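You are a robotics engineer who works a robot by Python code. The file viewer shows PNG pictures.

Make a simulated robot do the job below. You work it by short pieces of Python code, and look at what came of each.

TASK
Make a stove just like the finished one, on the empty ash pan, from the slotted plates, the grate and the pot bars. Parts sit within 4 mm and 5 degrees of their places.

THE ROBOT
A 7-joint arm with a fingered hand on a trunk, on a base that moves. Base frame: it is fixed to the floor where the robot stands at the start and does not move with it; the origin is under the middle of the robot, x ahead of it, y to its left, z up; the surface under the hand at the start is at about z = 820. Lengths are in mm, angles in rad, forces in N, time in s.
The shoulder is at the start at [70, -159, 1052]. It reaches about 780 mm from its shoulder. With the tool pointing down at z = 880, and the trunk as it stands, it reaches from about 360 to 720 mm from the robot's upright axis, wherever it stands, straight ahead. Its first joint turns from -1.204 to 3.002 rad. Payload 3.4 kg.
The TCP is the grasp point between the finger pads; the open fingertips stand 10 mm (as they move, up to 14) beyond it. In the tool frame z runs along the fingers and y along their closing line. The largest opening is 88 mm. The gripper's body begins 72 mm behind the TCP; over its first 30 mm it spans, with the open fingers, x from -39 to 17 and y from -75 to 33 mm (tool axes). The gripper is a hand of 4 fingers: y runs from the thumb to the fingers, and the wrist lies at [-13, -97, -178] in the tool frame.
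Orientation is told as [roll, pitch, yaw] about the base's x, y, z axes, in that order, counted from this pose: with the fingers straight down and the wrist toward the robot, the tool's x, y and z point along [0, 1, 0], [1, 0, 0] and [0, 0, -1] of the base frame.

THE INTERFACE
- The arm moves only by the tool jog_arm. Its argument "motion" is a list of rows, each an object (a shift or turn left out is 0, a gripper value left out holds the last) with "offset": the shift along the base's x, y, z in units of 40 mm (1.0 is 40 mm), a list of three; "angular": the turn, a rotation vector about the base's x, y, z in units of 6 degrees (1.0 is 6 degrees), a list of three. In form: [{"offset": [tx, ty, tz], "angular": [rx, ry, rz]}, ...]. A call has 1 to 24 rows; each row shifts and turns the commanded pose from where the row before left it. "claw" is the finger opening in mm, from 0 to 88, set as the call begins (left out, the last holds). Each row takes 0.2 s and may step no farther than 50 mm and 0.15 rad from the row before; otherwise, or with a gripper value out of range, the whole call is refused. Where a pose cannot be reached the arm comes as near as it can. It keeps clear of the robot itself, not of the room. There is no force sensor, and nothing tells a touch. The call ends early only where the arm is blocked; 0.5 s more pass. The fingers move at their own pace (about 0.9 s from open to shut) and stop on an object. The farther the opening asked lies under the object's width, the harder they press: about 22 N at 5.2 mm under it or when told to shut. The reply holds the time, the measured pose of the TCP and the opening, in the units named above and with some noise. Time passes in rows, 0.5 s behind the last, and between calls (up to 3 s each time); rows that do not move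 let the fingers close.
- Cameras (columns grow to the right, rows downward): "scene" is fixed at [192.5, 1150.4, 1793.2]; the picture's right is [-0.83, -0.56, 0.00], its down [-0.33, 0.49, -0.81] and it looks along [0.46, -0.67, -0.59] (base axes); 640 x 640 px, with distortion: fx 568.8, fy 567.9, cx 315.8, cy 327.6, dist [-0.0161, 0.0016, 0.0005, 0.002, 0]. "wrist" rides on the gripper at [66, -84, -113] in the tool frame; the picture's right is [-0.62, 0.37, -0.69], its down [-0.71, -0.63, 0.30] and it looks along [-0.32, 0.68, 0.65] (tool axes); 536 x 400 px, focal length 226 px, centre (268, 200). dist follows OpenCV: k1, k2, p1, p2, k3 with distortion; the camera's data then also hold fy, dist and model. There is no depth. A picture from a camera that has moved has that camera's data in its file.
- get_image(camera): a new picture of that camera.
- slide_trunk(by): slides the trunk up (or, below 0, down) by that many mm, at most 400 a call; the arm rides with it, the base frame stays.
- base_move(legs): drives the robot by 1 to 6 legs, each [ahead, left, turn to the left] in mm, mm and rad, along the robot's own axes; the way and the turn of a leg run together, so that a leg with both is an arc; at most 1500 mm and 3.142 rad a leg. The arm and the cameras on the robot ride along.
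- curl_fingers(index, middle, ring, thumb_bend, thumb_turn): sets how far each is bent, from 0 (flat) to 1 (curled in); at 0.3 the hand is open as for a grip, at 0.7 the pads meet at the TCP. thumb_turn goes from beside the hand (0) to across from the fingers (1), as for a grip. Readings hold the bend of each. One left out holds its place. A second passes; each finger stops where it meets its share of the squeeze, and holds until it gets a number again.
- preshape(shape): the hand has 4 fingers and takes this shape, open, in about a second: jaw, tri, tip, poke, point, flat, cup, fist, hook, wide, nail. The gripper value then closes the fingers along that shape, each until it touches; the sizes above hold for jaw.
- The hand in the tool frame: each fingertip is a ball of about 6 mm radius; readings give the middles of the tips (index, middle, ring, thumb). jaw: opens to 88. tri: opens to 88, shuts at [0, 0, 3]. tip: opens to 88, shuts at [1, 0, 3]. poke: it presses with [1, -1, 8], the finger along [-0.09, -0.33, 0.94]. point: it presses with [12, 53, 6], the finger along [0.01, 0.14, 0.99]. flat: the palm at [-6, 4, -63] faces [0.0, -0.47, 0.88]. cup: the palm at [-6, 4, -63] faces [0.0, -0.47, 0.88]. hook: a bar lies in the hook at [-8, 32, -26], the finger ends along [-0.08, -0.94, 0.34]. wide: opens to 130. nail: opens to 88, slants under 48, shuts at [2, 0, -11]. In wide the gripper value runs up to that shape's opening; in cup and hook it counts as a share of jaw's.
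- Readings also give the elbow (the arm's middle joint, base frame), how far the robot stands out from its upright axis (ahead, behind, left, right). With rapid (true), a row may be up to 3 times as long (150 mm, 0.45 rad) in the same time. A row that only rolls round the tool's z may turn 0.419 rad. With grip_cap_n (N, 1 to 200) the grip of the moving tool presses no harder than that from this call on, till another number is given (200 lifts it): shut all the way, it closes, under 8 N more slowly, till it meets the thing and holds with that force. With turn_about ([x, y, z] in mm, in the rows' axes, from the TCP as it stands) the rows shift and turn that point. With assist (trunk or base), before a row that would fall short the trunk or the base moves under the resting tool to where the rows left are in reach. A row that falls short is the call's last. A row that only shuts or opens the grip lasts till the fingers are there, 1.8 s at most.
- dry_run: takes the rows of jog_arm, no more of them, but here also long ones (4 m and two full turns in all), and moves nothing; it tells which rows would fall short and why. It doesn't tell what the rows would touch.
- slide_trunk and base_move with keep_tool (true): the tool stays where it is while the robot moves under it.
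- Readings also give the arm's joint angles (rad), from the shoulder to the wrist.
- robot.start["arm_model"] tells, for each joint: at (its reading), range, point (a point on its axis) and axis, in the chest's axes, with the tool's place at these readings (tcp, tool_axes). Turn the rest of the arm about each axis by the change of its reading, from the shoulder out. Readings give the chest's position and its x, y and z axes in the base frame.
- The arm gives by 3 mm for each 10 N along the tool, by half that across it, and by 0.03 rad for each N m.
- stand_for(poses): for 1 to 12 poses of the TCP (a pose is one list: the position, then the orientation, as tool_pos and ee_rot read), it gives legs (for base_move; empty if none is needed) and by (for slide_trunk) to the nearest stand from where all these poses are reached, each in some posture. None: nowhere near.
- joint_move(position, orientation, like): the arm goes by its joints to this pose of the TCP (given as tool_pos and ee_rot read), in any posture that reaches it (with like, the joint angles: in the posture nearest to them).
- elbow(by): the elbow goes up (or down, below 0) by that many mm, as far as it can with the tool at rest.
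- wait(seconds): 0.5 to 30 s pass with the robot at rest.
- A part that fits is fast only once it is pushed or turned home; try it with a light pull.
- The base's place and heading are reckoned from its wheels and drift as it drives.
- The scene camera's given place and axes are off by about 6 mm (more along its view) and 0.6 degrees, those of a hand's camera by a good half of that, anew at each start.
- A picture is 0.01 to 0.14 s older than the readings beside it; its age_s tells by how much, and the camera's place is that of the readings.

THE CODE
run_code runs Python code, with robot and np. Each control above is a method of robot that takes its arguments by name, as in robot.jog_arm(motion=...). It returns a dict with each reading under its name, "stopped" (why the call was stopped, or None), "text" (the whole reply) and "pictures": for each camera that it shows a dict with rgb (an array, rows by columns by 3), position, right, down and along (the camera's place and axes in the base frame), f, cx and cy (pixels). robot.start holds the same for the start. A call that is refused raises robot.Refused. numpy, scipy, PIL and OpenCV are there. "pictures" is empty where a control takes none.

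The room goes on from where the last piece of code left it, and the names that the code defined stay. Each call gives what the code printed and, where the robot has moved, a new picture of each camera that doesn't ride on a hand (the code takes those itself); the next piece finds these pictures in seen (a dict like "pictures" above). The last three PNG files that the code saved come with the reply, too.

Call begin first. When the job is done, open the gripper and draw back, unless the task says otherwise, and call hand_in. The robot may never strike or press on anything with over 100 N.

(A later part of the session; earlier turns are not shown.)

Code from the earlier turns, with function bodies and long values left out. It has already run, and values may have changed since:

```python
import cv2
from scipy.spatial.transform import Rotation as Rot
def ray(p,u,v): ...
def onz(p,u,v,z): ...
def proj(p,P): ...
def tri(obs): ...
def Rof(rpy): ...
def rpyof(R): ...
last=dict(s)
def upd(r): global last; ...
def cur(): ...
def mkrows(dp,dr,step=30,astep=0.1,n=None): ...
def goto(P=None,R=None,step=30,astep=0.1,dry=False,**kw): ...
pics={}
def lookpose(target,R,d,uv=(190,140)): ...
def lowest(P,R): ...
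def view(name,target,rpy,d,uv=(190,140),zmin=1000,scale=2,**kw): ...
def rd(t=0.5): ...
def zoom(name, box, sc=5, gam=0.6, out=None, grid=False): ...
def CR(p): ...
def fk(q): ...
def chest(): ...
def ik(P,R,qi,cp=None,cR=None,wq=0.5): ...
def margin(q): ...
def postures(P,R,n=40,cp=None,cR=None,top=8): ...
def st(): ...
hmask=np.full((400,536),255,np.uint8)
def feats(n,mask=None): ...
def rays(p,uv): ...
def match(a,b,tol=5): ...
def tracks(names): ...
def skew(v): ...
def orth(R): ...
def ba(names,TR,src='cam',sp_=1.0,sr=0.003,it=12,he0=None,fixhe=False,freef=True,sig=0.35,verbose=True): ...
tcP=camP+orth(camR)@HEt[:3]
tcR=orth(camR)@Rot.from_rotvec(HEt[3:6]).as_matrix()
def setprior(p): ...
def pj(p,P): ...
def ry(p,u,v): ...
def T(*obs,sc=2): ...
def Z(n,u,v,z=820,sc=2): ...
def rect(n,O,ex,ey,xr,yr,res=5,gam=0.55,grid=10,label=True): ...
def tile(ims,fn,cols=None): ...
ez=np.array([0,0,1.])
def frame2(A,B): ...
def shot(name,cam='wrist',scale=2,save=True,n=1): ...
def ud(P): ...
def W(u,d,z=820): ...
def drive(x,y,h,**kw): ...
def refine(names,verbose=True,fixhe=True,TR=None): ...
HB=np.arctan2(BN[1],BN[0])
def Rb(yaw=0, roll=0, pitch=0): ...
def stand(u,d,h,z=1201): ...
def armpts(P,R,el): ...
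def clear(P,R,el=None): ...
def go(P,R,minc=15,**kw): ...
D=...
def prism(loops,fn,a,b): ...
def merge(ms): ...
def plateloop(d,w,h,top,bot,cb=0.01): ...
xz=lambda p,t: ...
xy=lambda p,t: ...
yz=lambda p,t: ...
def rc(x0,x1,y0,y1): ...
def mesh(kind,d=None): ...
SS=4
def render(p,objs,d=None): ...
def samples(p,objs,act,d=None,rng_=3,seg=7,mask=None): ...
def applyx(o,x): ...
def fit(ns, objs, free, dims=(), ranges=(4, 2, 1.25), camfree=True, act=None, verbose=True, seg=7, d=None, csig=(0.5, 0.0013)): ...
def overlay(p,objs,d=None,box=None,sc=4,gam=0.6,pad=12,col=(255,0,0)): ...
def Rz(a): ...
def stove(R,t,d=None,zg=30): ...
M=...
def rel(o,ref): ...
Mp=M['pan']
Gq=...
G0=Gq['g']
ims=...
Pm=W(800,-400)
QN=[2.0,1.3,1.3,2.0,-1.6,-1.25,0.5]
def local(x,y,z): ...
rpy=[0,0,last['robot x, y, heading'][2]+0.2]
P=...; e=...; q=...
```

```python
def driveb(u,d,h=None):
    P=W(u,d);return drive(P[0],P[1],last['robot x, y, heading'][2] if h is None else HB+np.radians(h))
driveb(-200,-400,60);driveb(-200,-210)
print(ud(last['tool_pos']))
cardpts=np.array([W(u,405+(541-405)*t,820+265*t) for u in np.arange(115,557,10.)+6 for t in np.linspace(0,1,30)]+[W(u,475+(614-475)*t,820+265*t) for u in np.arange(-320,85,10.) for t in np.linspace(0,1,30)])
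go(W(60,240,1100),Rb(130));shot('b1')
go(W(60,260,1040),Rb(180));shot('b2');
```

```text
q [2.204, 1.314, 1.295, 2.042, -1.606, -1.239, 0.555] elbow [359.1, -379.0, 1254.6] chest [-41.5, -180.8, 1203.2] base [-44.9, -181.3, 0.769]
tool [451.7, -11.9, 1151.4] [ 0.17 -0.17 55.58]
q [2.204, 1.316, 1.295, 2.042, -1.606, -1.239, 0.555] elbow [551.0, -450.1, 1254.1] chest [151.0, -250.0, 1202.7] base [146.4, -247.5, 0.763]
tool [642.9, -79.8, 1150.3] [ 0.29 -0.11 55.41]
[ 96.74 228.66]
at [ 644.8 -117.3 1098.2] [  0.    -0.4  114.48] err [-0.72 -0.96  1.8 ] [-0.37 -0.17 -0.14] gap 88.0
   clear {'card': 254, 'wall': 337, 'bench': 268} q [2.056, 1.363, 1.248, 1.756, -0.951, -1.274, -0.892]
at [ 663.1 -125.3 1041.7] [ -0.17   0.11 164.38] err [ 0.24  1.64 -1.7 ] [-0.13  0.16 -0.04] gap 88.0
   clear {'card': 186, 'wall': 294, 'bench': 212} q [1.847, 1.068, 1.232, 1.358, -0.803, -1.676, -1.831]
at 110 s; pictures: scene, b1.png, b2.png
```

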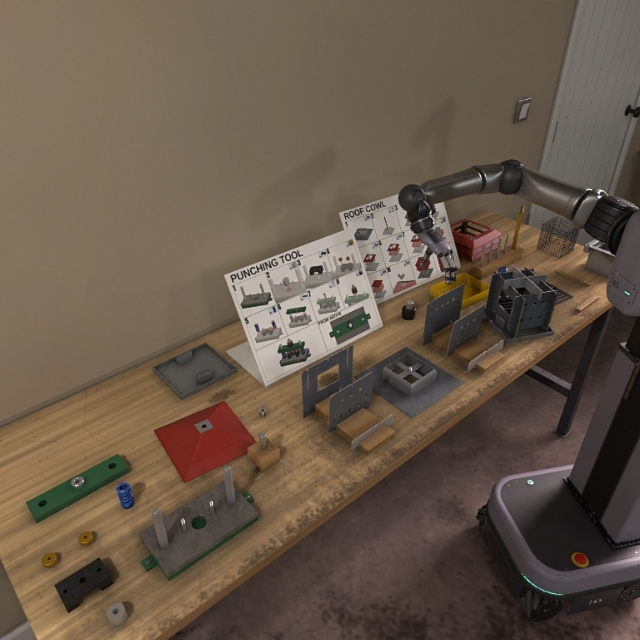

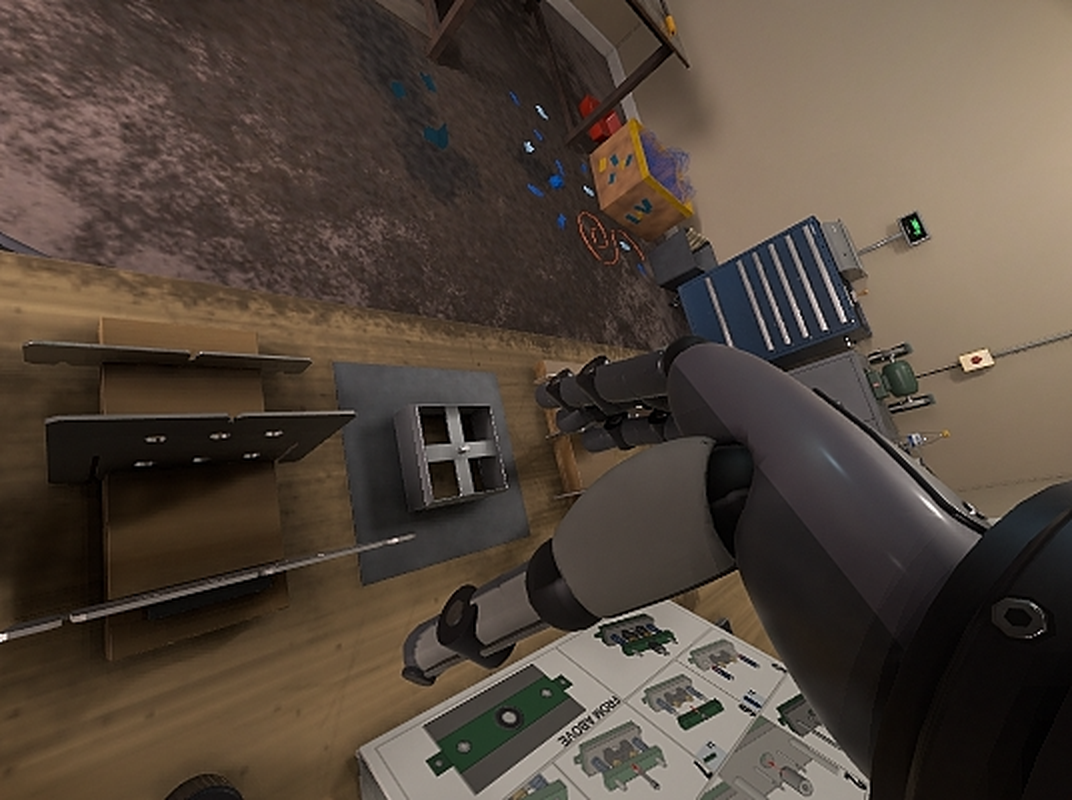

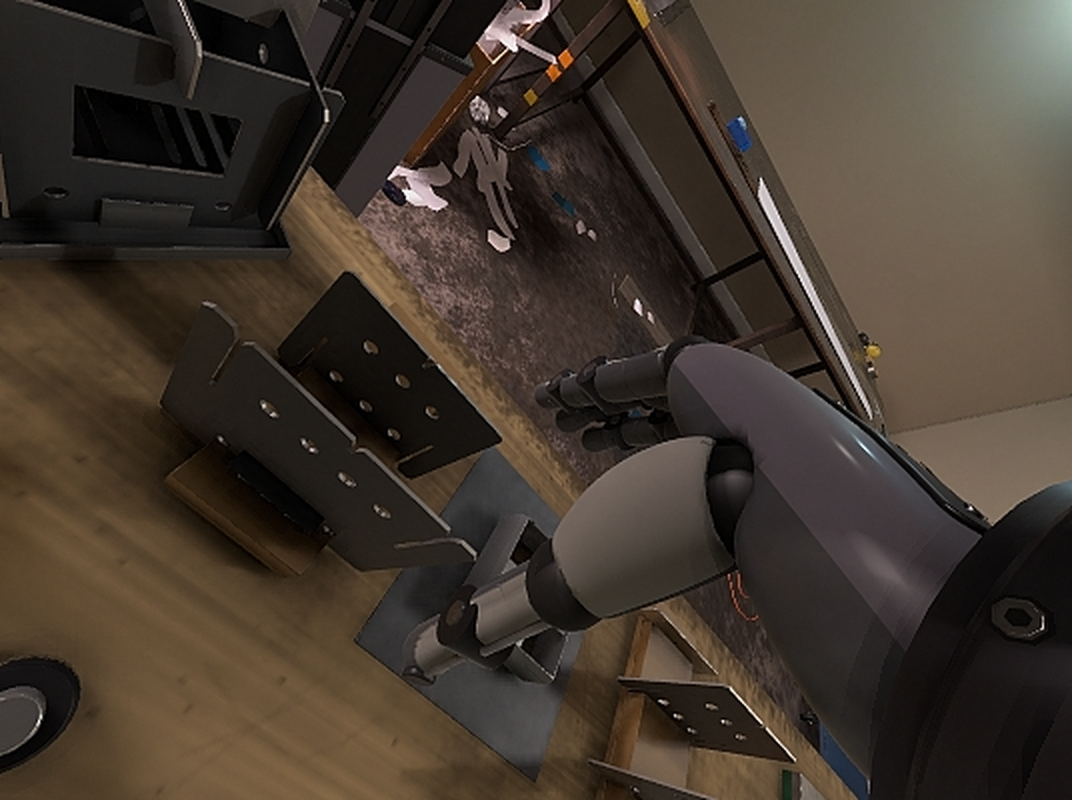

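```python
D.update(Lgw=30.,Lgd=8.,Lg0=35.,Lg1=39.)
mesh0=mesh
def mesh(kind,d=None):
    d=d or D;m=mesh0(kind,d)
    if kind in('back','front'): m=merge([m,prism([rc(-d['Lgw'],d['Lgw'],d['t']/2,d['t']/2+d['Lgd'])],xy,d['Lg0'],d['Lg1'])])
    return m
go(W(80,290,1020),Rb(180,0,0));shot('b3',save=False)
RB=Rz(np.degrees(HB)-90)
def rackobjs(u,big,bar):
    return dict(big=(big,RB,W(u,234,828)),side=('side',RB,W(u,158,826)),bar=(bar,RB,W(u,83,823)))
fr=[6,6,2,3,0.5,1.5]
RR,dd,cs=fit(['r1','r2','r3','w0'],rackobjs(42,'back','lbar'),dict(big=fr,side=fr,bar=fr),dims=('FBh','Sh','Bh','FBs','Ss','sw','t','FBsd','Ssd'),ranges=(6,4,2.5,1.5))
def showb(O):
    for k,o in O.items(): print(k,ud(o[2]),o[2][2].round(1),Rot.from_matrix(RB.T@o[1]).as_euler('xyz',degrees=True))
showb(RR)
R2,dd,cs=fit(['b1','b2','b3'],RR,dict(big=fr,side=fr,bar=fr),dims=('Lgw','Lgd','Lg0','Lg1'),ranges=(8,5,2.5,1.5));showb(R2)
tile([overlay(c,R2,dd,sc=3) for c in cs[1:]],'a.png')
def grip(g,n=1,**kw): 
    r=upd(robot.jog_arm(motion=[dict(offset=[0,0,0])]*n,claw=g,**kw));print('gap',last['finger_gap'],'bend',last['bend'],'tips',last['fingertips']);return r
grip(30);grip(3);shot('h0');
```

```text
at [ 698.5 -113.1 1016.8] [ -0.11   0.06 164.32] err [-0.87  0.6   3.2 ] [-0.09  0.09  0.01] gap 88.0
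   clear {'card': 143, 'wall': 263, 'bench': 187} q [1.761, 0.93, 1.211, 1.087, -0.785, -1.703, -1.977]
n [204, 175, 158, 137] med 0.14 inl 0.85
   big d [-0.49 -2.82 -1.62 -1.12 -0.01  0.21] sd [0.4  0.44 0.68 0.13 0.1  0.09]
   side d [-0.28 -1.09  8.15  2.43  0.04  1.06] sd [0.46 0.42 0.64 0.14 0.18 0.08]
   bar d [-6.71  2.92  0.7   4.87  0.1   0.19] sd [0.71 0.37 0.7  0.19 0.31 0.09]
   {'FBh': (140.85, 0.62), 'Sh': (116.35, 0.62), 'Bh': (34.39, 0.55), 'FBs': (61.99, 0.1), 'Ss': (51.11, 0.21), 'sw': (4.85, 0.15), 't': (0.06, 0.05), 'FBsd': (58.0, 3.0), 'Ssd': (57.99, 3.0)}
big [ 42.5  231.36] 826.4 [-1.12 -0.01  0.21]
side [ 42.3  157.06] 834.1 [2.43 0.02 1.06]
bar [48.72 86.05] 823.7 [4.87 0.09 0.2 ]
n [91, 79, 86] med 0.35 inl 0.61
   big d [ 1.88  2.81  7.81 -1.19 -0.05 -1.09] sd [0.52 0.44 0.52 0.12 0.22 0.13]
   side d [-4.34  3.86 -0.77  2.33  0.74  1.77] sd [0.48 0.6  0.66 0.25 0.27 0.29]
   bar d [-0.04 -0.47 -0.03 -1.8   0.26  4.64] sd [5.98 1.28 1.97 0.85 0.49 0.32]
   {'Lgw': (30.04, 3.0), 'Lgd': (10.17, 0.27), 'Lg0': (39.86, 1.02), 'Lg1': (42.86, 0.61)}
big [ 40.62 234.32] 834.1 [-2.32 -0.09 -0.87]
side [ 46.71 160.87] 833.5 [4.76 0.64 2.87]
bar [48.76 85.58] 823.6 [3.07 0.03 4.85]
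gap 28.9 bend [0.57, 0.57, 0.56, 0.57, 1.0] tips [[4.9, 19.8, 2.6], [-9.1, 21.1, 2.7], [-22.3, 20.8, -0.1], [0.7, -20.0, 2.1]]
gap 3.8 bend [0.69, 0.69, 0.68, 0.68, 1.0] tips [[5.6, 6.8, 2.9], [-9.3, 7.2, 2.3], [-22.5, 8.1, -0.3], [0.2, -7.7, 2.0]]
at 115 s; pictures: scene, a.png, h0.png
```

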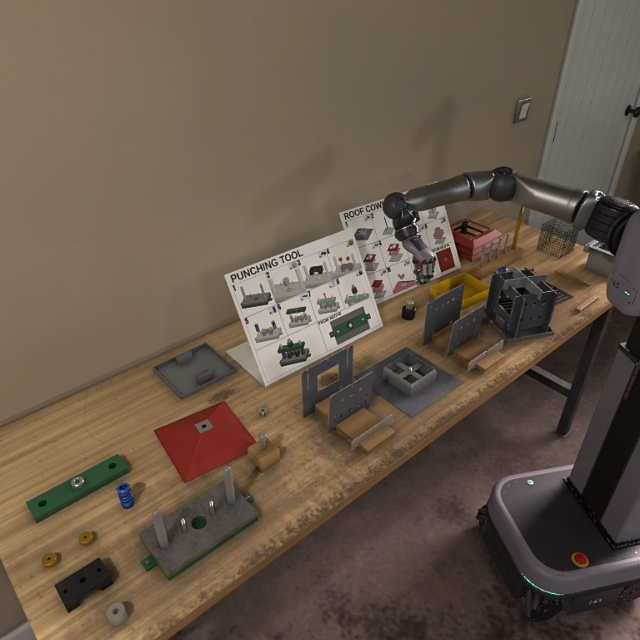

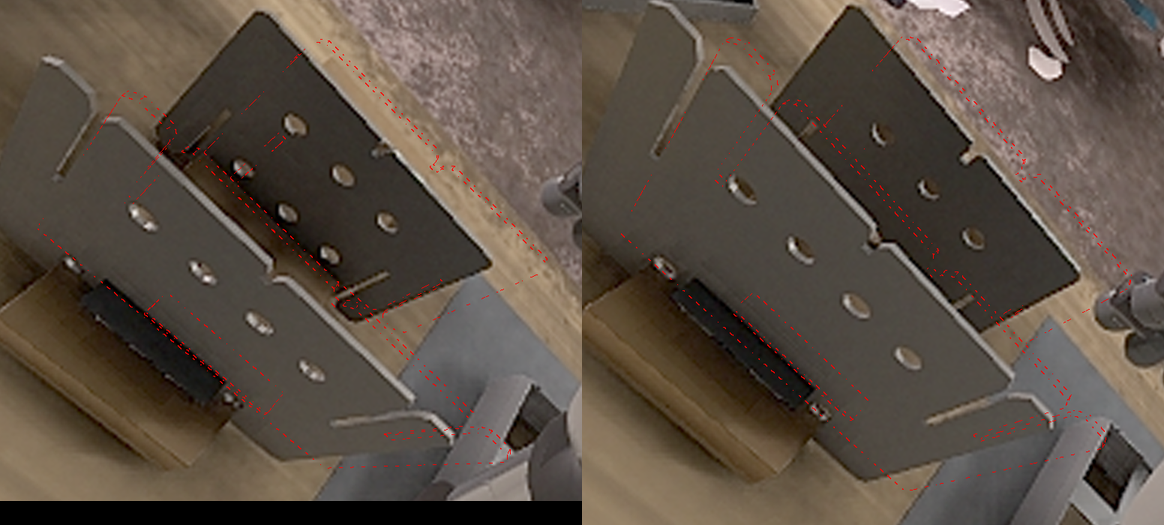

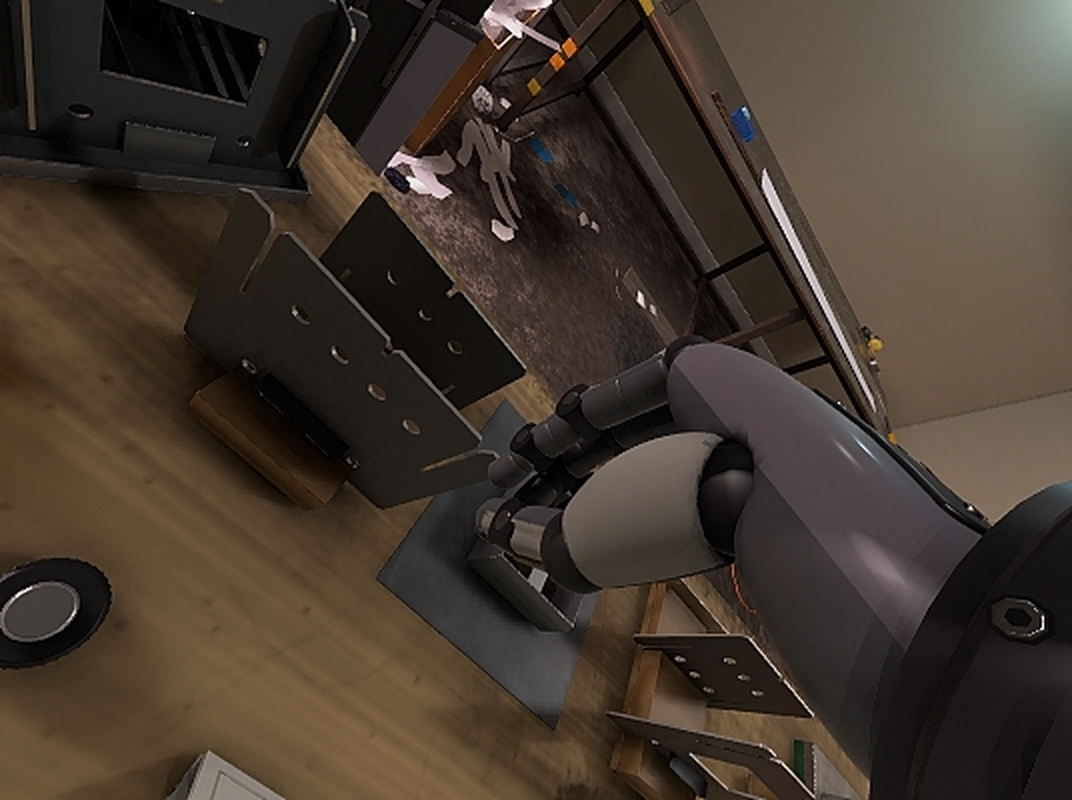

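```python
# thickness from the bright top edge seen from close above
p=pics['r2']
for k,n in (('back','r2'),('front','s2'),('sideA','s2'),('back','s2')):
    o=M[k];h=138.9 if k!='sideA' else 116.3;ys=np.arange(-6,6.01,0.1);xs=np.linspace(-45,-10,60)
    G=o[2]+h*o[1][:,2]+xs[:,None,None]*o[1][:,0]+ys[None,:,None]*o[1][:,1];uv=pj(pics[n],G.reshape(-1,3)).reshape(len(xs),len(ys),2).astype(np.float32)
    pr=cv2.remap(pics[n]['rgb'].mean(2).astype(np.float32),uv[...,0],uv[...,1],cv2.INTER_CUBIC).mean(0);g=np.gradient(pr)
    print(k,n,ys[g.argmax()].round(2),ys[g.argmin()].round(2))
def edgepts(p,objs,act,step=4):
    ID,IZ=render(p,objs);P=[];Tn=[]
    for oi in act:
        kind,R,t=objs[oi];V,E,Fs=mesh(kind);Vw=V@R.T+t
        for a,b in E:
            L=np.linalg.norm(Vw[b]-Vw[a]);n=int(L/step)
            if n<2: continue
            Q=Vw[a]+((np.arange(n)+.5)/n)[:,None]*(Vw[b]-Vw[a]);z=((Q-p['C'])@p['R'])[:,2];g=np.round((pj(p,Q)+.5)*SS-.5).astype(int)
            ok=(z>15)&(g[:,0]>2)&(g[:,1]>2)&(g[:,0]<536*SS-3)&(g[:,1]<400*SS-3);Q,z,g=Q[ok],z[ok],g[ok]
            ok=IZ[g[:,1],g[:,0]]<1/(z-2.5);P+=list(Q[ok]);Tn+=[(Vw[b]-Vw[a])/L]*int(ok.sum())
    return np.array(P).reshape(-1,3),np.array(Tn).reshape(-1,3)
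def coarse(ns,objs,act=None,rad=30,yaws=(-2,-1,0,1,2),step=1.5):
    keys=list(objs);act=[keys.index(k) for k in(act or keys)];c=np.mean([objs[keys[i]][2] for i in act],0)
    gs=np.arange(-rad,rad+.1,step);DX=np.array([[a,b,0] for a in gs for b in gs]);S=np.zeros((len(yaws),len(DX)))
    for n in ns:
        p=pics[n];P,Tn=edgepts(p,list(objs.values()),act)
        if len(P)<5: continue
        im=cv2.GaussianBlur(np.sqrt(p['rgb'].astype(np.float32)),(0,0),0.8);gx=cv2.Sobel(im,-1,1,0);gy=cv2.Sobel(im,-1,0,1);m=p.get('mask',hmask)>0
        ors=[]
        for a in np.arange(12)*np.pi/12:
            g1=np.linalg.norm(gx*np.cos(a)+gy*np.sin(a),axis=2);g2=np.linalg.norm(-gx*np.sin(a)+gy*np.cos(a),axis=2)
            ors.append(cv2.GaussianBlur(np.tanh(np.maximum(g1-2*g2,0)/4)*m,(0,0),1.0))
        ors=np.array(ors);t=pj(p,P+Tn)-pj(p,P);oi=np.round((np.arctan2(t[:,1],t[:,0])+np.pi/2)/(np.pi/12)).astype(int)%12
        for j,y in enumerate(yaws):
            Q=((P-c)@Rz(y).T+c)[None]+DX[:,None];g=np.round(pj(p,Q.reshape(-1,3))).astype(int).reshape(len(DX),-1,2)
            ok=(g[...,0]>=0)&(g[...,0]<536)&(g[...,1]>=0)&(g[...,1]<400)
            S[j]+=(ors[oi[None],g[...,1].clip(0,399),g[...,0].clip(0,535)]*ok).sum(1)
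    j,i=np.unravel_index(S.argmax(),S.shape);far=np.linalg.norm(DX-DX[i],axis=1)>6
    print('coarse',DX[i],yaws[j],'score',S.max().round(),'next',S[:,far].max().round())
    return {k:(o[0],Rz(yaws[j])@o[1],Rz(yaws[j])@(o[2]-c)+c+DX[i]) for k,o in objs.items()}
D.update(t=2.6,sw=4.0,Lgd=10,Lg0=36,Lg1=39)
RR,dd,cs=fit(['r1','r2','r3','w0'],RR,dict(big=fr,side=fr,bar=fr),ranges=(4,2.5,1.5));showb(RR)
R2=coarse(['b1','b2','b3'],RR)
R2,dd,cs=fit(['b1','b2','b3'],R2,dict(big=fr,side=fr),dims=('Lgw','Lgd','Lg0','Lg1','FBsd','FBs','FBh'),ranges=(4,2.5,1.5));showb(R2)
tile([overlay(c,R2,dd,sc=3) for c in cs[1:]],'a.png')
```

```text
back r2 -6.0 -6.0
front s2 -0.8 1.1
sideA s2 -1.1 -0.1
back s2 -1.0 1.2
n [148, 127, 134, 117] med 0.16 inl 0.8
   big d [-0.5   1.14  0.15 -0.22 -0.08 -0.11] sd [0.41 0.41 0.38 0.1  0.1  0.08]
   side d [-1.36  0.97  0.19  0.65  0.73 -0.95] sd [0.44 0.39 0.39 0.1  0.16 0.07]
   bar d [ 2.87 -1.89 -2.64 -3.85  0.03  0.  ] sd [0.64 0.38 0.56 0.27 0.25 0.07]
big [ 43.  232.5] 826.5 [-1.35 -0.09  0.11]
side [ 43.68 157.99] 834.4 [3.07 0.79 0.14]
bar [45.85 84.4 ] 820.9 [1.02 0.12 0.2 ]
coarse [  3.  -19.5   0. ] -1 score 667.0 next 452.0
n [98, 142, 154] med 0.14 inl 0.82
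   big d [ 0.48  1.09  0.41  0.02  0.04 -0.54] sd [0.41 0.42 0.66 0.1  0.09 0.06]
   side d [ 0.14  0.45  2.26 -1.16 -0.76 -0.33] sd [0.42 0.43 0.48 0.14 0.14 0.13]
   {'Lgw': (32.58, 0.29), 'Lgd': (11.62, 0.14), 'Lg0': (37.14, 0.69), 'Lg1': (40.54, 0.51), 'FBsd': (57.99, 3.0), 'FBs': (61.86, 0.09), 'FBh': (140.24, 0.64)}
big [ 23.24 241.71] 826.9 [-1.33 -0.06 -1.43]
side [ 25.54 166.46] 836.7 [ 1.91  0.05 -1.22]
bar [29.17 92.6 ] 820.9 [ 1.02  0.12 -0.8 ]
at 115 s; pictures: a.png
```

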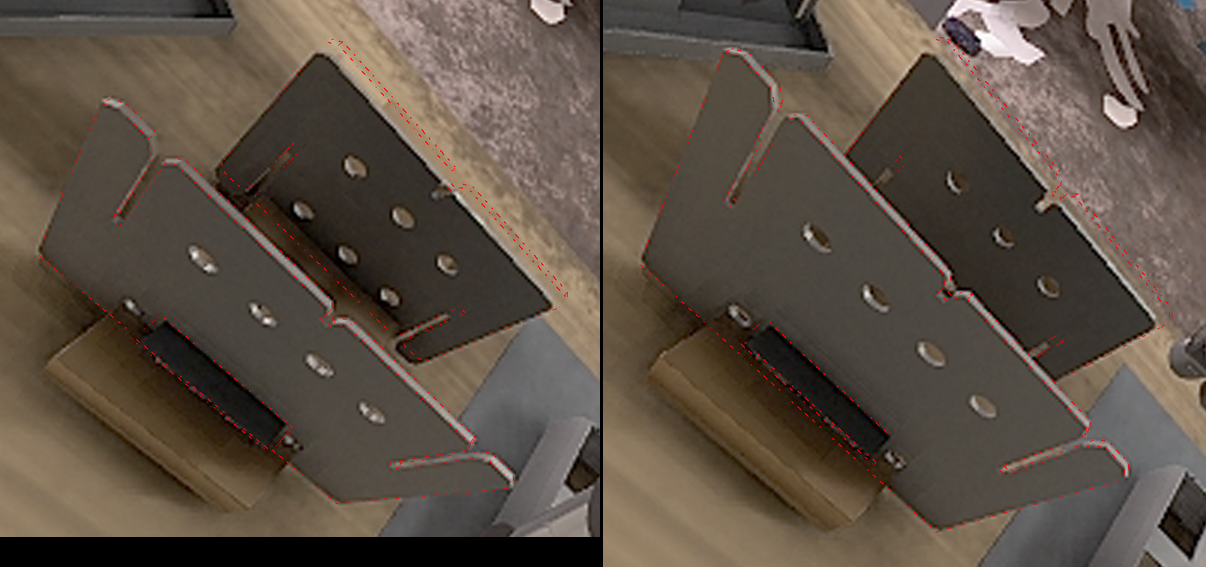

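```python
D.update(t=2.1,sw=3.4,Lgw=32,Lgd=11.5,Lg0=37,Lg1=40)
def polymask(pts):
    m=np.full((400,536),255,np.uint8);cv2.fillPoly(m,[(np.array(pts)/2).astype(np.int32)],0);return m
cmask=polymask([(478,465),(505,425),(560,385),(660,345),(685,325),(760,345),(830,380),(990,500),(1072,470),(1072,800),(860,800),(830,745),(735,585),(590,603),(545,585),(505,565),(465,530),(470,495)])
mmask=cmask&polymask([(505,420),(560,375),(660,340),(700,500),(560,610),(470,600),(440,560),(470,480)])
shot0=shot
def shot(name,**kw):
    p=shot0(name,**kw);g=last['finger_gap'];p['mask']=hmask if g>60 else (mmask if g>9 else cmask);return p
def settle(P,R,tol=0.7,n=3,**kw):
    for i in range(n):
        p,Rc=cur()
        if np.linalg.norm(p-P)<tol and np.linalg.norm(Rot.from_matrix(R@Rc.T).as_rotvec())<0.005: break
        goto(P,R,**kw)
def grippose(o,h,depth,flip,x=0):
    k,R,t=o;Rt=R@(np.diag([1,-1,-1.]) if flip else np.diag([-1,1,-1.]))
    return t+R@[x,0,h-depth],Rt
grip(30)
Pg,Rg=grippose(R2['big'],140,16,True);print(Pg,np.degrees(rpyof(Rg)))
go(Pg-Rg[:,2]*45,Rg);settle(Pg-Rg[:,2]*45,Rg);shot('b4',n=2)
R2['side']=('side',R2['side'][1],R2['side'][2]-ez*9)
R3,dd,cs=fit(['b2','b3','b4'],R2,dict(big=fr,side=fr),ranges=(4,2.5,1.5));showb(R3)
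overlay(cs[-1],R3,sc=3).save('b4.png')
```

```text
gap 29.0 bend [0.57, 0.57, 0.56, 0.58, 1.0] tips [[4.6, 20.8, 2.9], [-9.3, 20.1, 3.1], [-22.9, 20.5, 0.2], [-0.6, -21.2, 2.8]]
[ 638.41 -154.79  950.86] [  0.06  -1.33 162.91]
at [ 638.2 -153.2  999.2] [ -0.06  -1.32 163.01] err [ 1.22 -1.85 -3.35] [-0.11  0.04 -0.1 ] gap 30.2
   clear {'card': 190, 'wall': 306, 'bench': 169} q [1.822, 1.201, 1.164, 1.529, -0.822, -1.564, -1.838]
at [ 640.3 -155.5  994.4] [ -0.06  -1.38 163.01] err [-0.88  0.45  1.45] [-0.13 -0.01 -0.1 ] gap 30.2
at [ 641.8 -154.4  996.5] [  0.4   -1.09 162.55] err [-2.38 -0.65 -0.65] [0.39 0.13 0.35] gap 30.2
at [ 638.  -154.4  997. ] [ -0.11  -1.49 163.01] err [ 1.42 -0.65 -1.15] [-0.22 -0.1  -0.1 ] gap 30.2
n [151, 157, 111] med 0.11 inl 0.87
   big d [-0.7  -0.22  1.34  0.05  0.08 -0.03] sd [0.38 0.37 0.33 0.06 0.07 0.06]
   side d [-0.37  0.04 -1.12  0.05  0.02 -0.44] sd [0.41 0.44 0.44 0.15 0.14 0.18]
big [ 23.94 241.54] 828.2 [-1.27  0.02 -1.46]
side [ 25.9  166.54] 826.5 [ 1.96  0.08 -1.66]
bar [29.17 92.6 ] 820.9 [ 1.02  0.12 -0.8 ]
at 119 s; pictures: scene, b4.png
```

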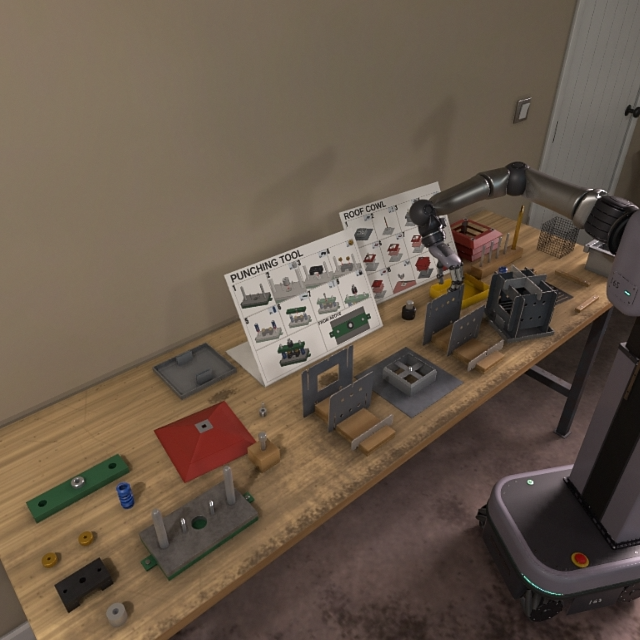

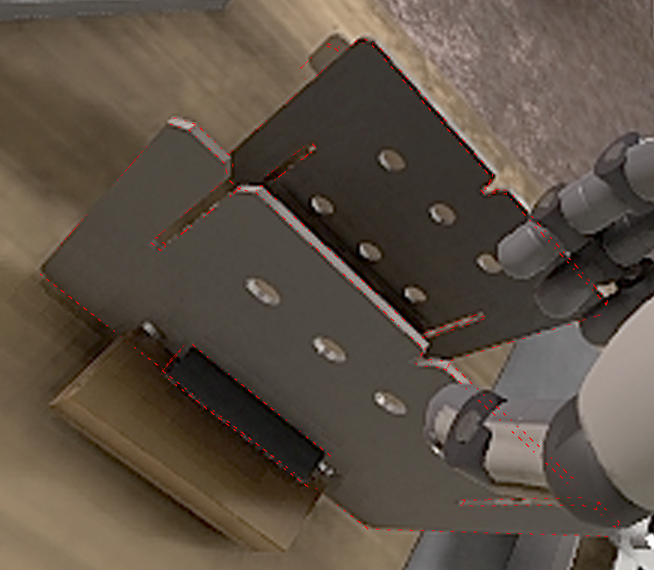

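```python
Pg,Rg=grippose(R3['big'],140,16,True)
def inhand(o,p):
    # object pose in the tool frame, through the camera's fitted pose
    Rt=p['R']@tcR.T;Pt=p['C']-Rt@tcP
    return (o[0],Rt.T@o[1],Rt.T@(o[2]-Pt))
def showh(h,H=140):
    k,R,t=h;top=t+R[:,2]*H;Rn=R@np.diag([1,-1,-1.]) if R[0,0]>0 else R@np.diag([-1,1,-1.])
    print('in hand: top',top,'bottom',t,'rot',np.degrees(Rot.from_matrix(Rn).as_rotvec()))
goto(Pg,Rg,step=10);shot('b5',n=2)
R4,dd,cs=fit(['b3','b4','b5'],R3,dict(big=fr),ranges=(2.5,1.5));showh(inhand(R4['big'],cs[-1]))
```

```text
at [ 639.9 -156.4  951.6] [  0.    -1.66 163.01] err [-1.63  2.19  0.61] [-0.09 -0.38 -0.13] gap 30.2
n [118, 80, 106] med 0.13 inl 0.88
   big d [ 0.21  0.52 -0.27  0.08 -0.01  0.  ] sd [0.37 0.36 0.34 0.06 0.07 0.06]
in hand: top [ -1.16   0.98 -17.42] bottom [ -1.     0.1  122.58] rot [0.36 0.06 0.17]
at 121 s; pictures: scene, b5.png
```

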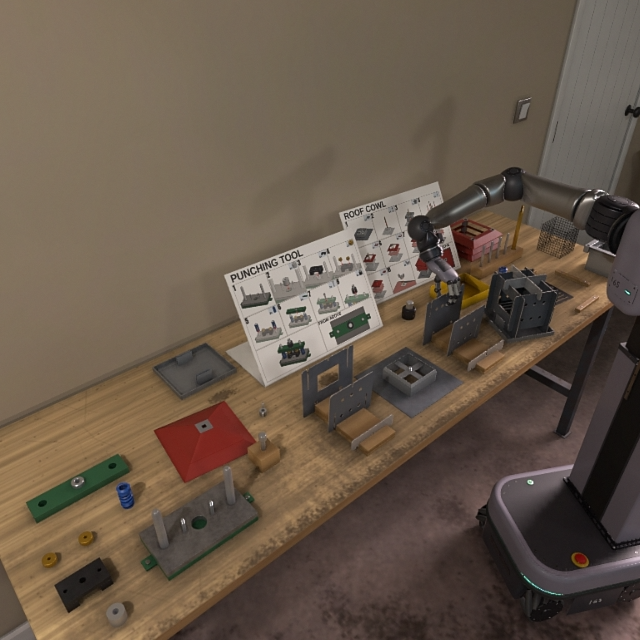

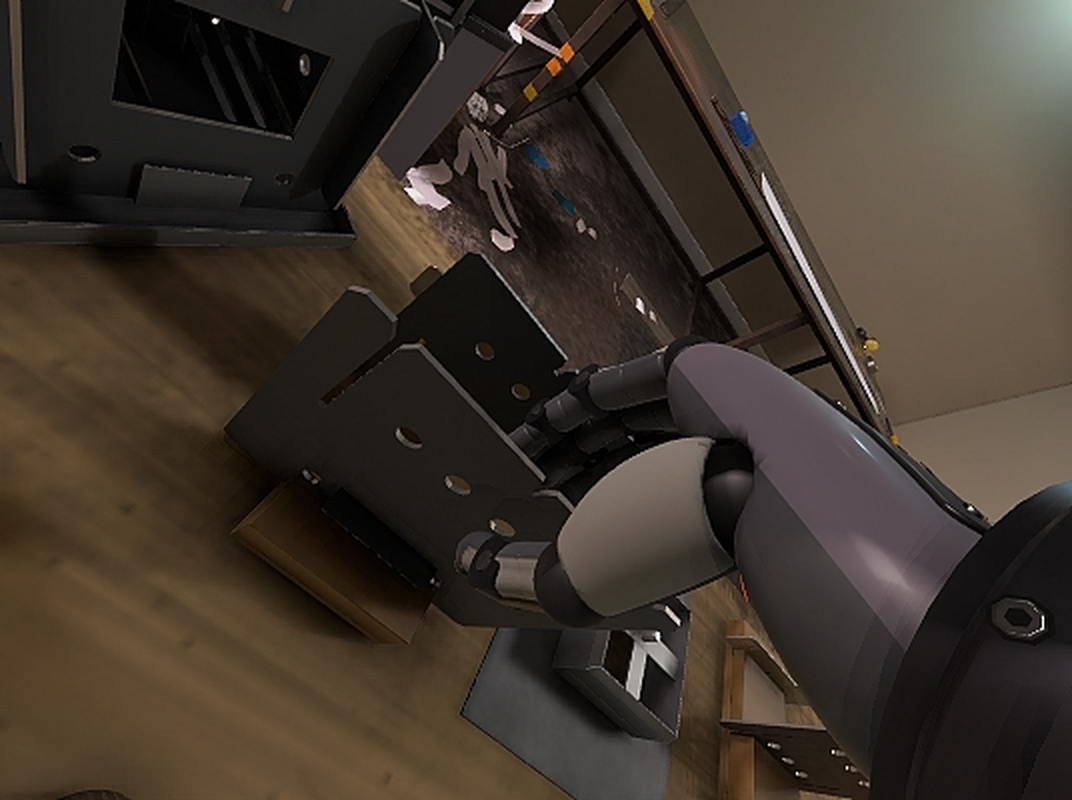

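```python
def rel_move(dp,dr=(0,0,0),step=10,astep=0.08,**kw):
    r=upd(robot.jog_arm(motion=mkrows(np.array(dp,float),np.radians(np.array(dr,float)),step,astep),**kw));return r
def world(h,p):
    Rt=p['R']@tcR.T;Pt=p['C']-Rt@tcP
    return (h[0],Rt@h[1],Pt+Rt@h[2])
def fith(n,h,others={},sig=(3,2,3,3,2,2),ranges=(5,3,1.5),verbose=True):
    p=pics[n];O,dd,cs=fit([n],dict(h=world(h,p),**others),dict(h=sig),camfree=False,ranges=ranges,verbose=verbose,seg=5)
    return inhand(O['h'],p)
HD=inhand(R4['big'],cs[-1])
grip(12);grip(0);shot('b6',n=2,save=False);HD=fith('b6',HD);showh(HD)
rel_move(-Rg[:,2]*12,step=4);shot('b7',n=2,save=False);HD=fith('b7',HD);showh(HD)
rel_move(-Rg[:,2]*38,step=8);shot('b8',n=2);HD=fith('b8',HD);showh(HD);print(last['finger_gap'],last['fingertips'])
overlay('b8',dict(h=world(HD,pics['b8'])),sc=3).save('a.png')
```

```text
gap 11.7 bend [0.64, 0.65, 0.64, 0.64, 1.0] tips [[5.4, 12.0, 3.6], [-9.2, 11.7, 3.0], [-22.9, 12.8, 1.1], [-0.4, -11.9, 1.8]]
gap 0.0 bend [0.69, 0.71, 0.71, 0.7, 1.0] tips [[9.5, 3.4, 3.8], [-8.8, 4.0, 3.1], [-22.3, 3.6, 1.3], [1.0, -5.6, 3.1]]
n [174] med 0.2 inl 0.85
   h d [-0.19  0.66  0.08 -0.78  0.04 -0.18] sd [0.11 0.08 0.18 0.04 0.06 0.06]
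in hand: top [ -1.25  -1.6  -17.5 ] bottom [ -1.19  -0.56 122.49] rot [-0.42  0.03  0.35]
n [178] med 0.18 inl 0.82
   h d [ 1.18  1.25 -0.6   0.32 -0.77 -0.39] sd [0.11 0.08 0.17 0.04 0.06 0.06]
in hand: top [ -1.95  -2.09 -16.88] bottom [  0.    -1.8  123.11] rot [-0.11  0.8   0.73]
n [65] med 0.4 inl 0.54
   h d [-2.7   0.15 -0.37  0.43  1.36 -2.24] sd [0.33 0.2  0.63 0.16 0.16 0.19]
in hand: top [ -1.36  -1.11 -16.48] bottom [ -2.69  -1.99 123.51] rot [ 0.35 -0.55  2.97]
0.0 [[4.2, 5.4, 4.1], [-10.4, 1.7, 2.9], [-22.2, -1.0, -1.0], [2.1, -4.3, 1.6]]
at 129 s; pictures: scene, b8.png, a.png
```

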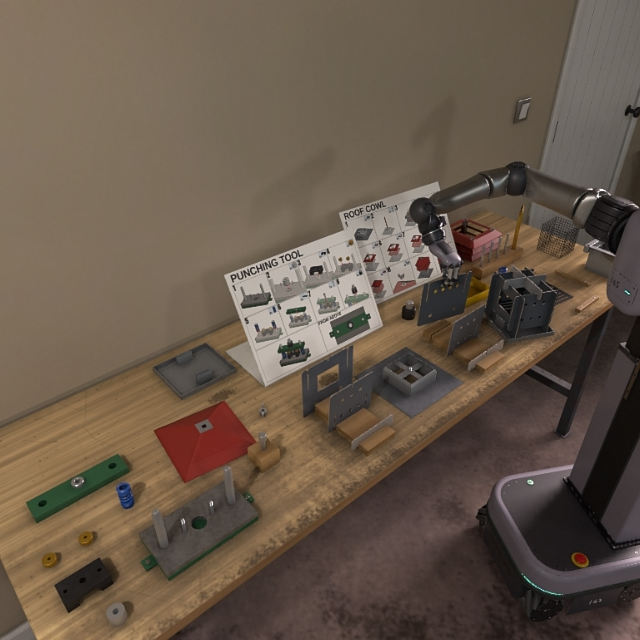

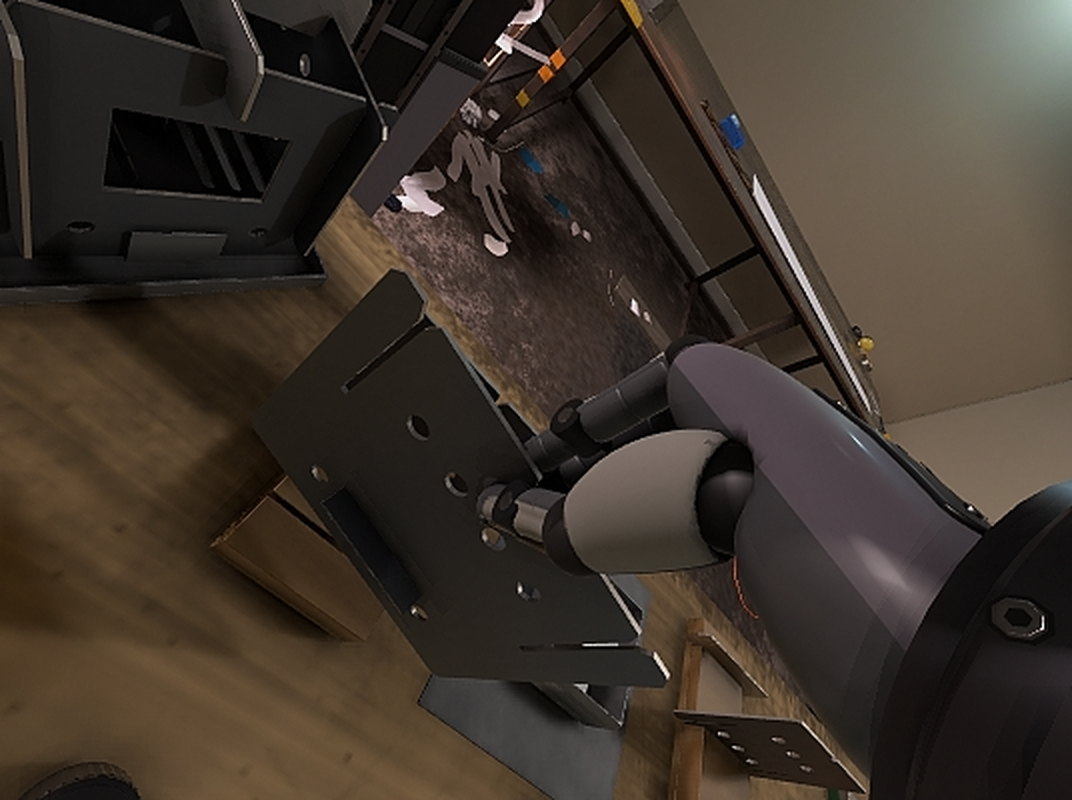

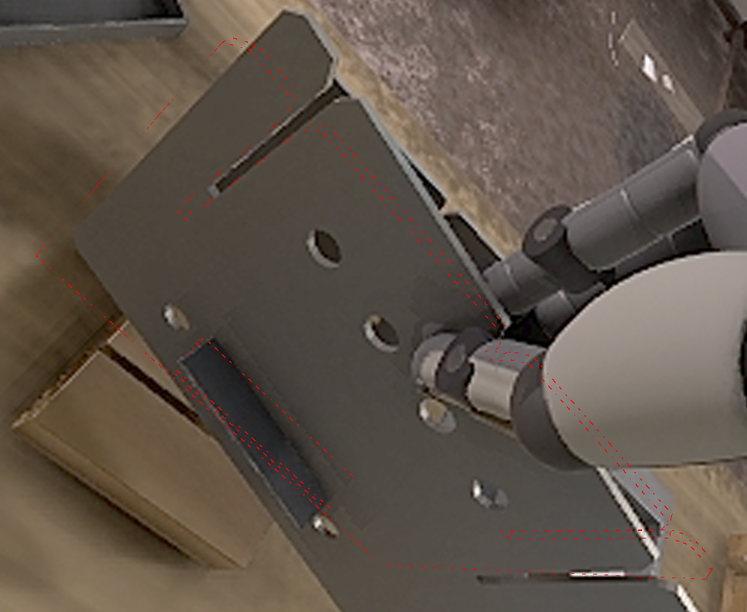

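```python
def turnh(h,rv,about=(0,0,3)):
    Q=Rot.from_rotvec(np.radians(rv)).as_matrix();a=np.array(about,float);return (h[0],Q@h[1],Q@(h[2]-a)+a)
HD=turnh(HD,[0,0,11]);HD=fith('b8',HD,ranges=(8,5,3,1.5));showh(HD)
rel_move([0,0,60],step=12);rd(2);shot('b9',n=2,save=False);HD=fith('b9',HD);showh(HD);print(last['finger_gap'],last['fingertips'])
overlay('b9',dict(h=world(HD,pics['b9'])),sc=3).save('a.png')
```

```text
n [195] med 0.13 inl 0.85
   h d [-1.38  4.23 -1.67  2.16  0.97 -0.86] sd [0.11 0.06 0.1  0.03 0.07 0.06]
in hand: top [ -0.47  -0.09 -14.68] bottom [ -2.59  -6.92 125.14] rot [ 2.67 -1.22 14.84]
n [177] med 0.17 inl 0.85
   h d [ 3.04  2.96  2.99  0.72 -1.9   5.93] sd [0.11 0.06 0.13 0.04 0.07 0.06]
in hand: top [ -1.62  -1.27 -17.66] bottom [  1.15  -8.85 122.11] rot [3.19 0.89 8.96]
0.0 [[5.9, 4.4, 4.5], [-10.7, 3.3, 2.2], [-22.6, 1.7, 0.2], [0.1, -4.5, 2.8]]
at 133 s; pictures: scene, a.png
```

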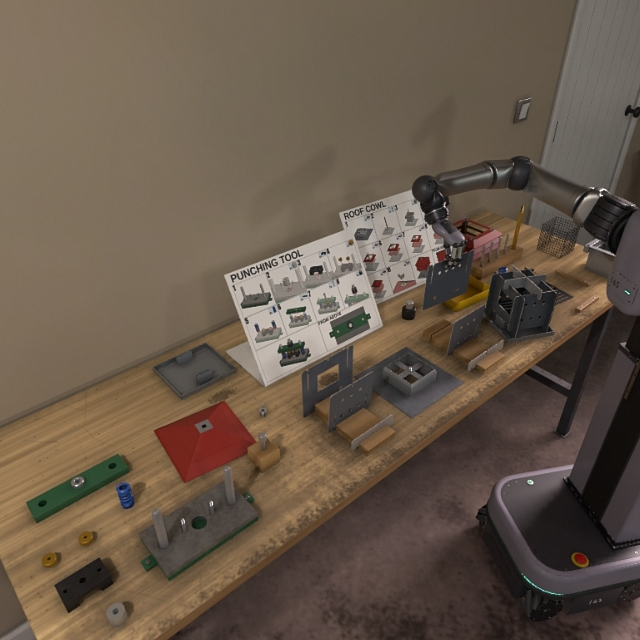

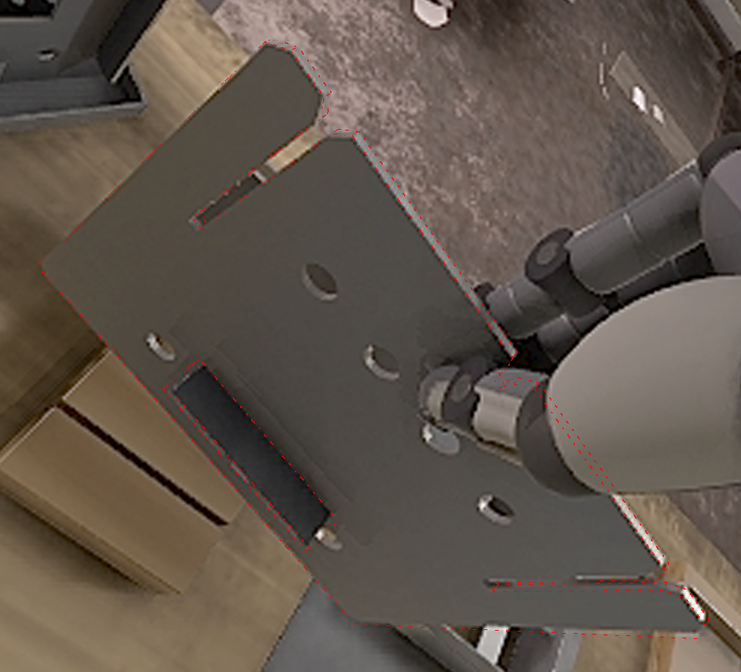

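```python
def watch(h,n=6,dt=0.5,tag='t'):
    for i in range(n):
        if dt>0.5: rd(dt-0.5)
        p=shot(tag,save=False);h=fith(tag,h,ranges=(8,4,2,1.25),verbose=False);print(last['t'],end=' ');showh(h,{'back':140,'front':140,'side':116}.get(h[0],32));print('      ',np.array(last['fingertips']).ravel())
    return h
HD=watch(HD,8)
overlay('t',dict(h=world(HD,pics['t'])),sc=4).save('a.png')
```

```text
133.4 in hand: top [ -1.72  -0.19 -16.49] bottom [  1.28  -8.43 123.23] rot [3.46 0.96 8.84]
       [  5.9   4.4   4.5 -10.7   3.3   2.2 -22.6   1.7   0.2   0.1  -4.5   2.8]
134.0 in hand: top [ -1.71  -0.16 -16.43] bottom [  1.26  -8.43 123.3 ] rot [3.47 0.96 8.87]
       [  5.9   4.4   4.5 -10.7   3.3   2.2 -22.6   1.7   0.2   0.1  -4.5   2.8]
134.5 in hand: top [ -1.73  -0.2  -16.48] bottom [  1.31  -8.42 123.25] rot [3.46 0.98 8.84]
       [  5.9   4.4   4.5 -10.7   3.3   2.2 -22.6   1.7   0.2   0.1  -4.5   2.8]
135.0 in hand: top [ -1.72  -0.18 -16.47] bottom [  1.27  -8.44 123.25] rot [3.47 0.96 8.84]
       [  5.9   4.4   4.5 -10.7   3.3   2.2 -22.6   1.7   0.2   0.1  -4.5   2.8]
135.5 in hand: top [ -1.71  -0.13 -16.44] bottom [  1.32  -8.44 123.28] rot [3.49 0.98 8.87]
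       [  5.9   4.4   4.5 -10.7   3.3   2.2 -22.6   1.7   0.2   0.1  -4.5   2.8]
136.0 in hand: top [ -1.71  -0.14 -16.42] bottom [  1.33  -8.4  123.3 ] rot [3.47 0.98 8.88]
       [  5.9   4.4   4.5 -10.7   3.3   2.2 -22.6   1.7   0.2   0.1  -4.5   2.8]
136.5 in hand: top [ -1.72  -0.17 -16.46] bottom [  1.29  -8.41 123.27] rot [3.46 0.97 8.86]
       [  5.9   4.4   4.5 -10.2   1.9   2.5 -22.6   1.7   0.2   0.1  -4.5   2.8]
137.0 in hand: top [ -1.82  -0.21 -16.35] bottom [  0.85  -7.64 123.43] rot [3.12 0.86 8.89]
       [  5.2   4.6   4.4  -9.4   2.7   2.5 -22.6   1.7   0.2   0.1  -4.5   2.8]
at 137 s; pictures: scene, a.png
```

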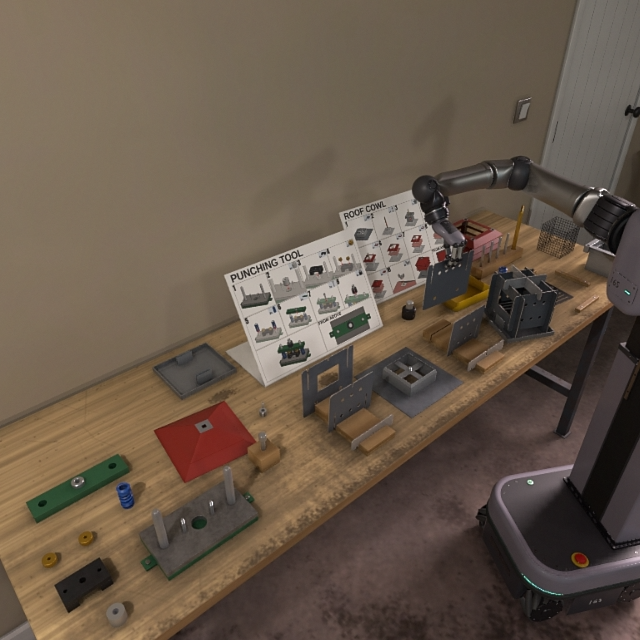

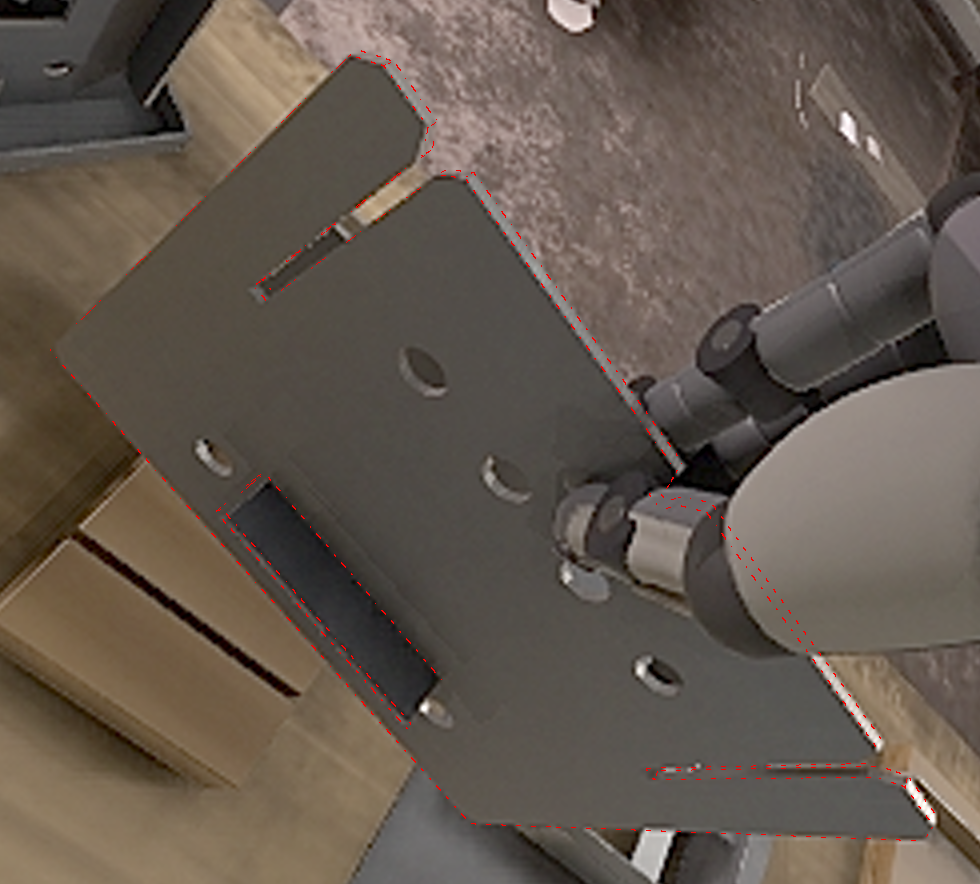

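```python
D.update(Lgw=30)
Rq,dd,cs=fit(['b1','b2','b3','b4','b5'],R4,dict(big=fr),dims=('Lgw','Lgd','Lg0','Lg1','FBh','FBw','sw'),ranges=(2.5,1.5,1.0),seg=4)
o=world(HD,pics['t'])
tile([rect('t',o[2]+o[1][:,1]*1.05,o[1][:,0],o[1][:,2],(-90,90),(-5,150),res=6,grid=10)],'a.png')
```

```text
n [93, 170, 204, 148, 186] med 0.1 inl 0.96
   big d [ 0.12  0.02  0.44 -0.1  -0.01 -0.01] sd [0.3  0.31 0.46 0.06 0.05 0.04]
   {'Lgw': (29.63, 0.11), 'Lgd': (11.67, 0.07), 'Lg0': (36.84, 0.35), 'Lg1': (40.18, 0.27), 'FBh': (139.88, 0.39), 'FBw': (79.93, 0.05), 'sw': (2.97, 0.05)}
at 137 s; pictures: a.png
```

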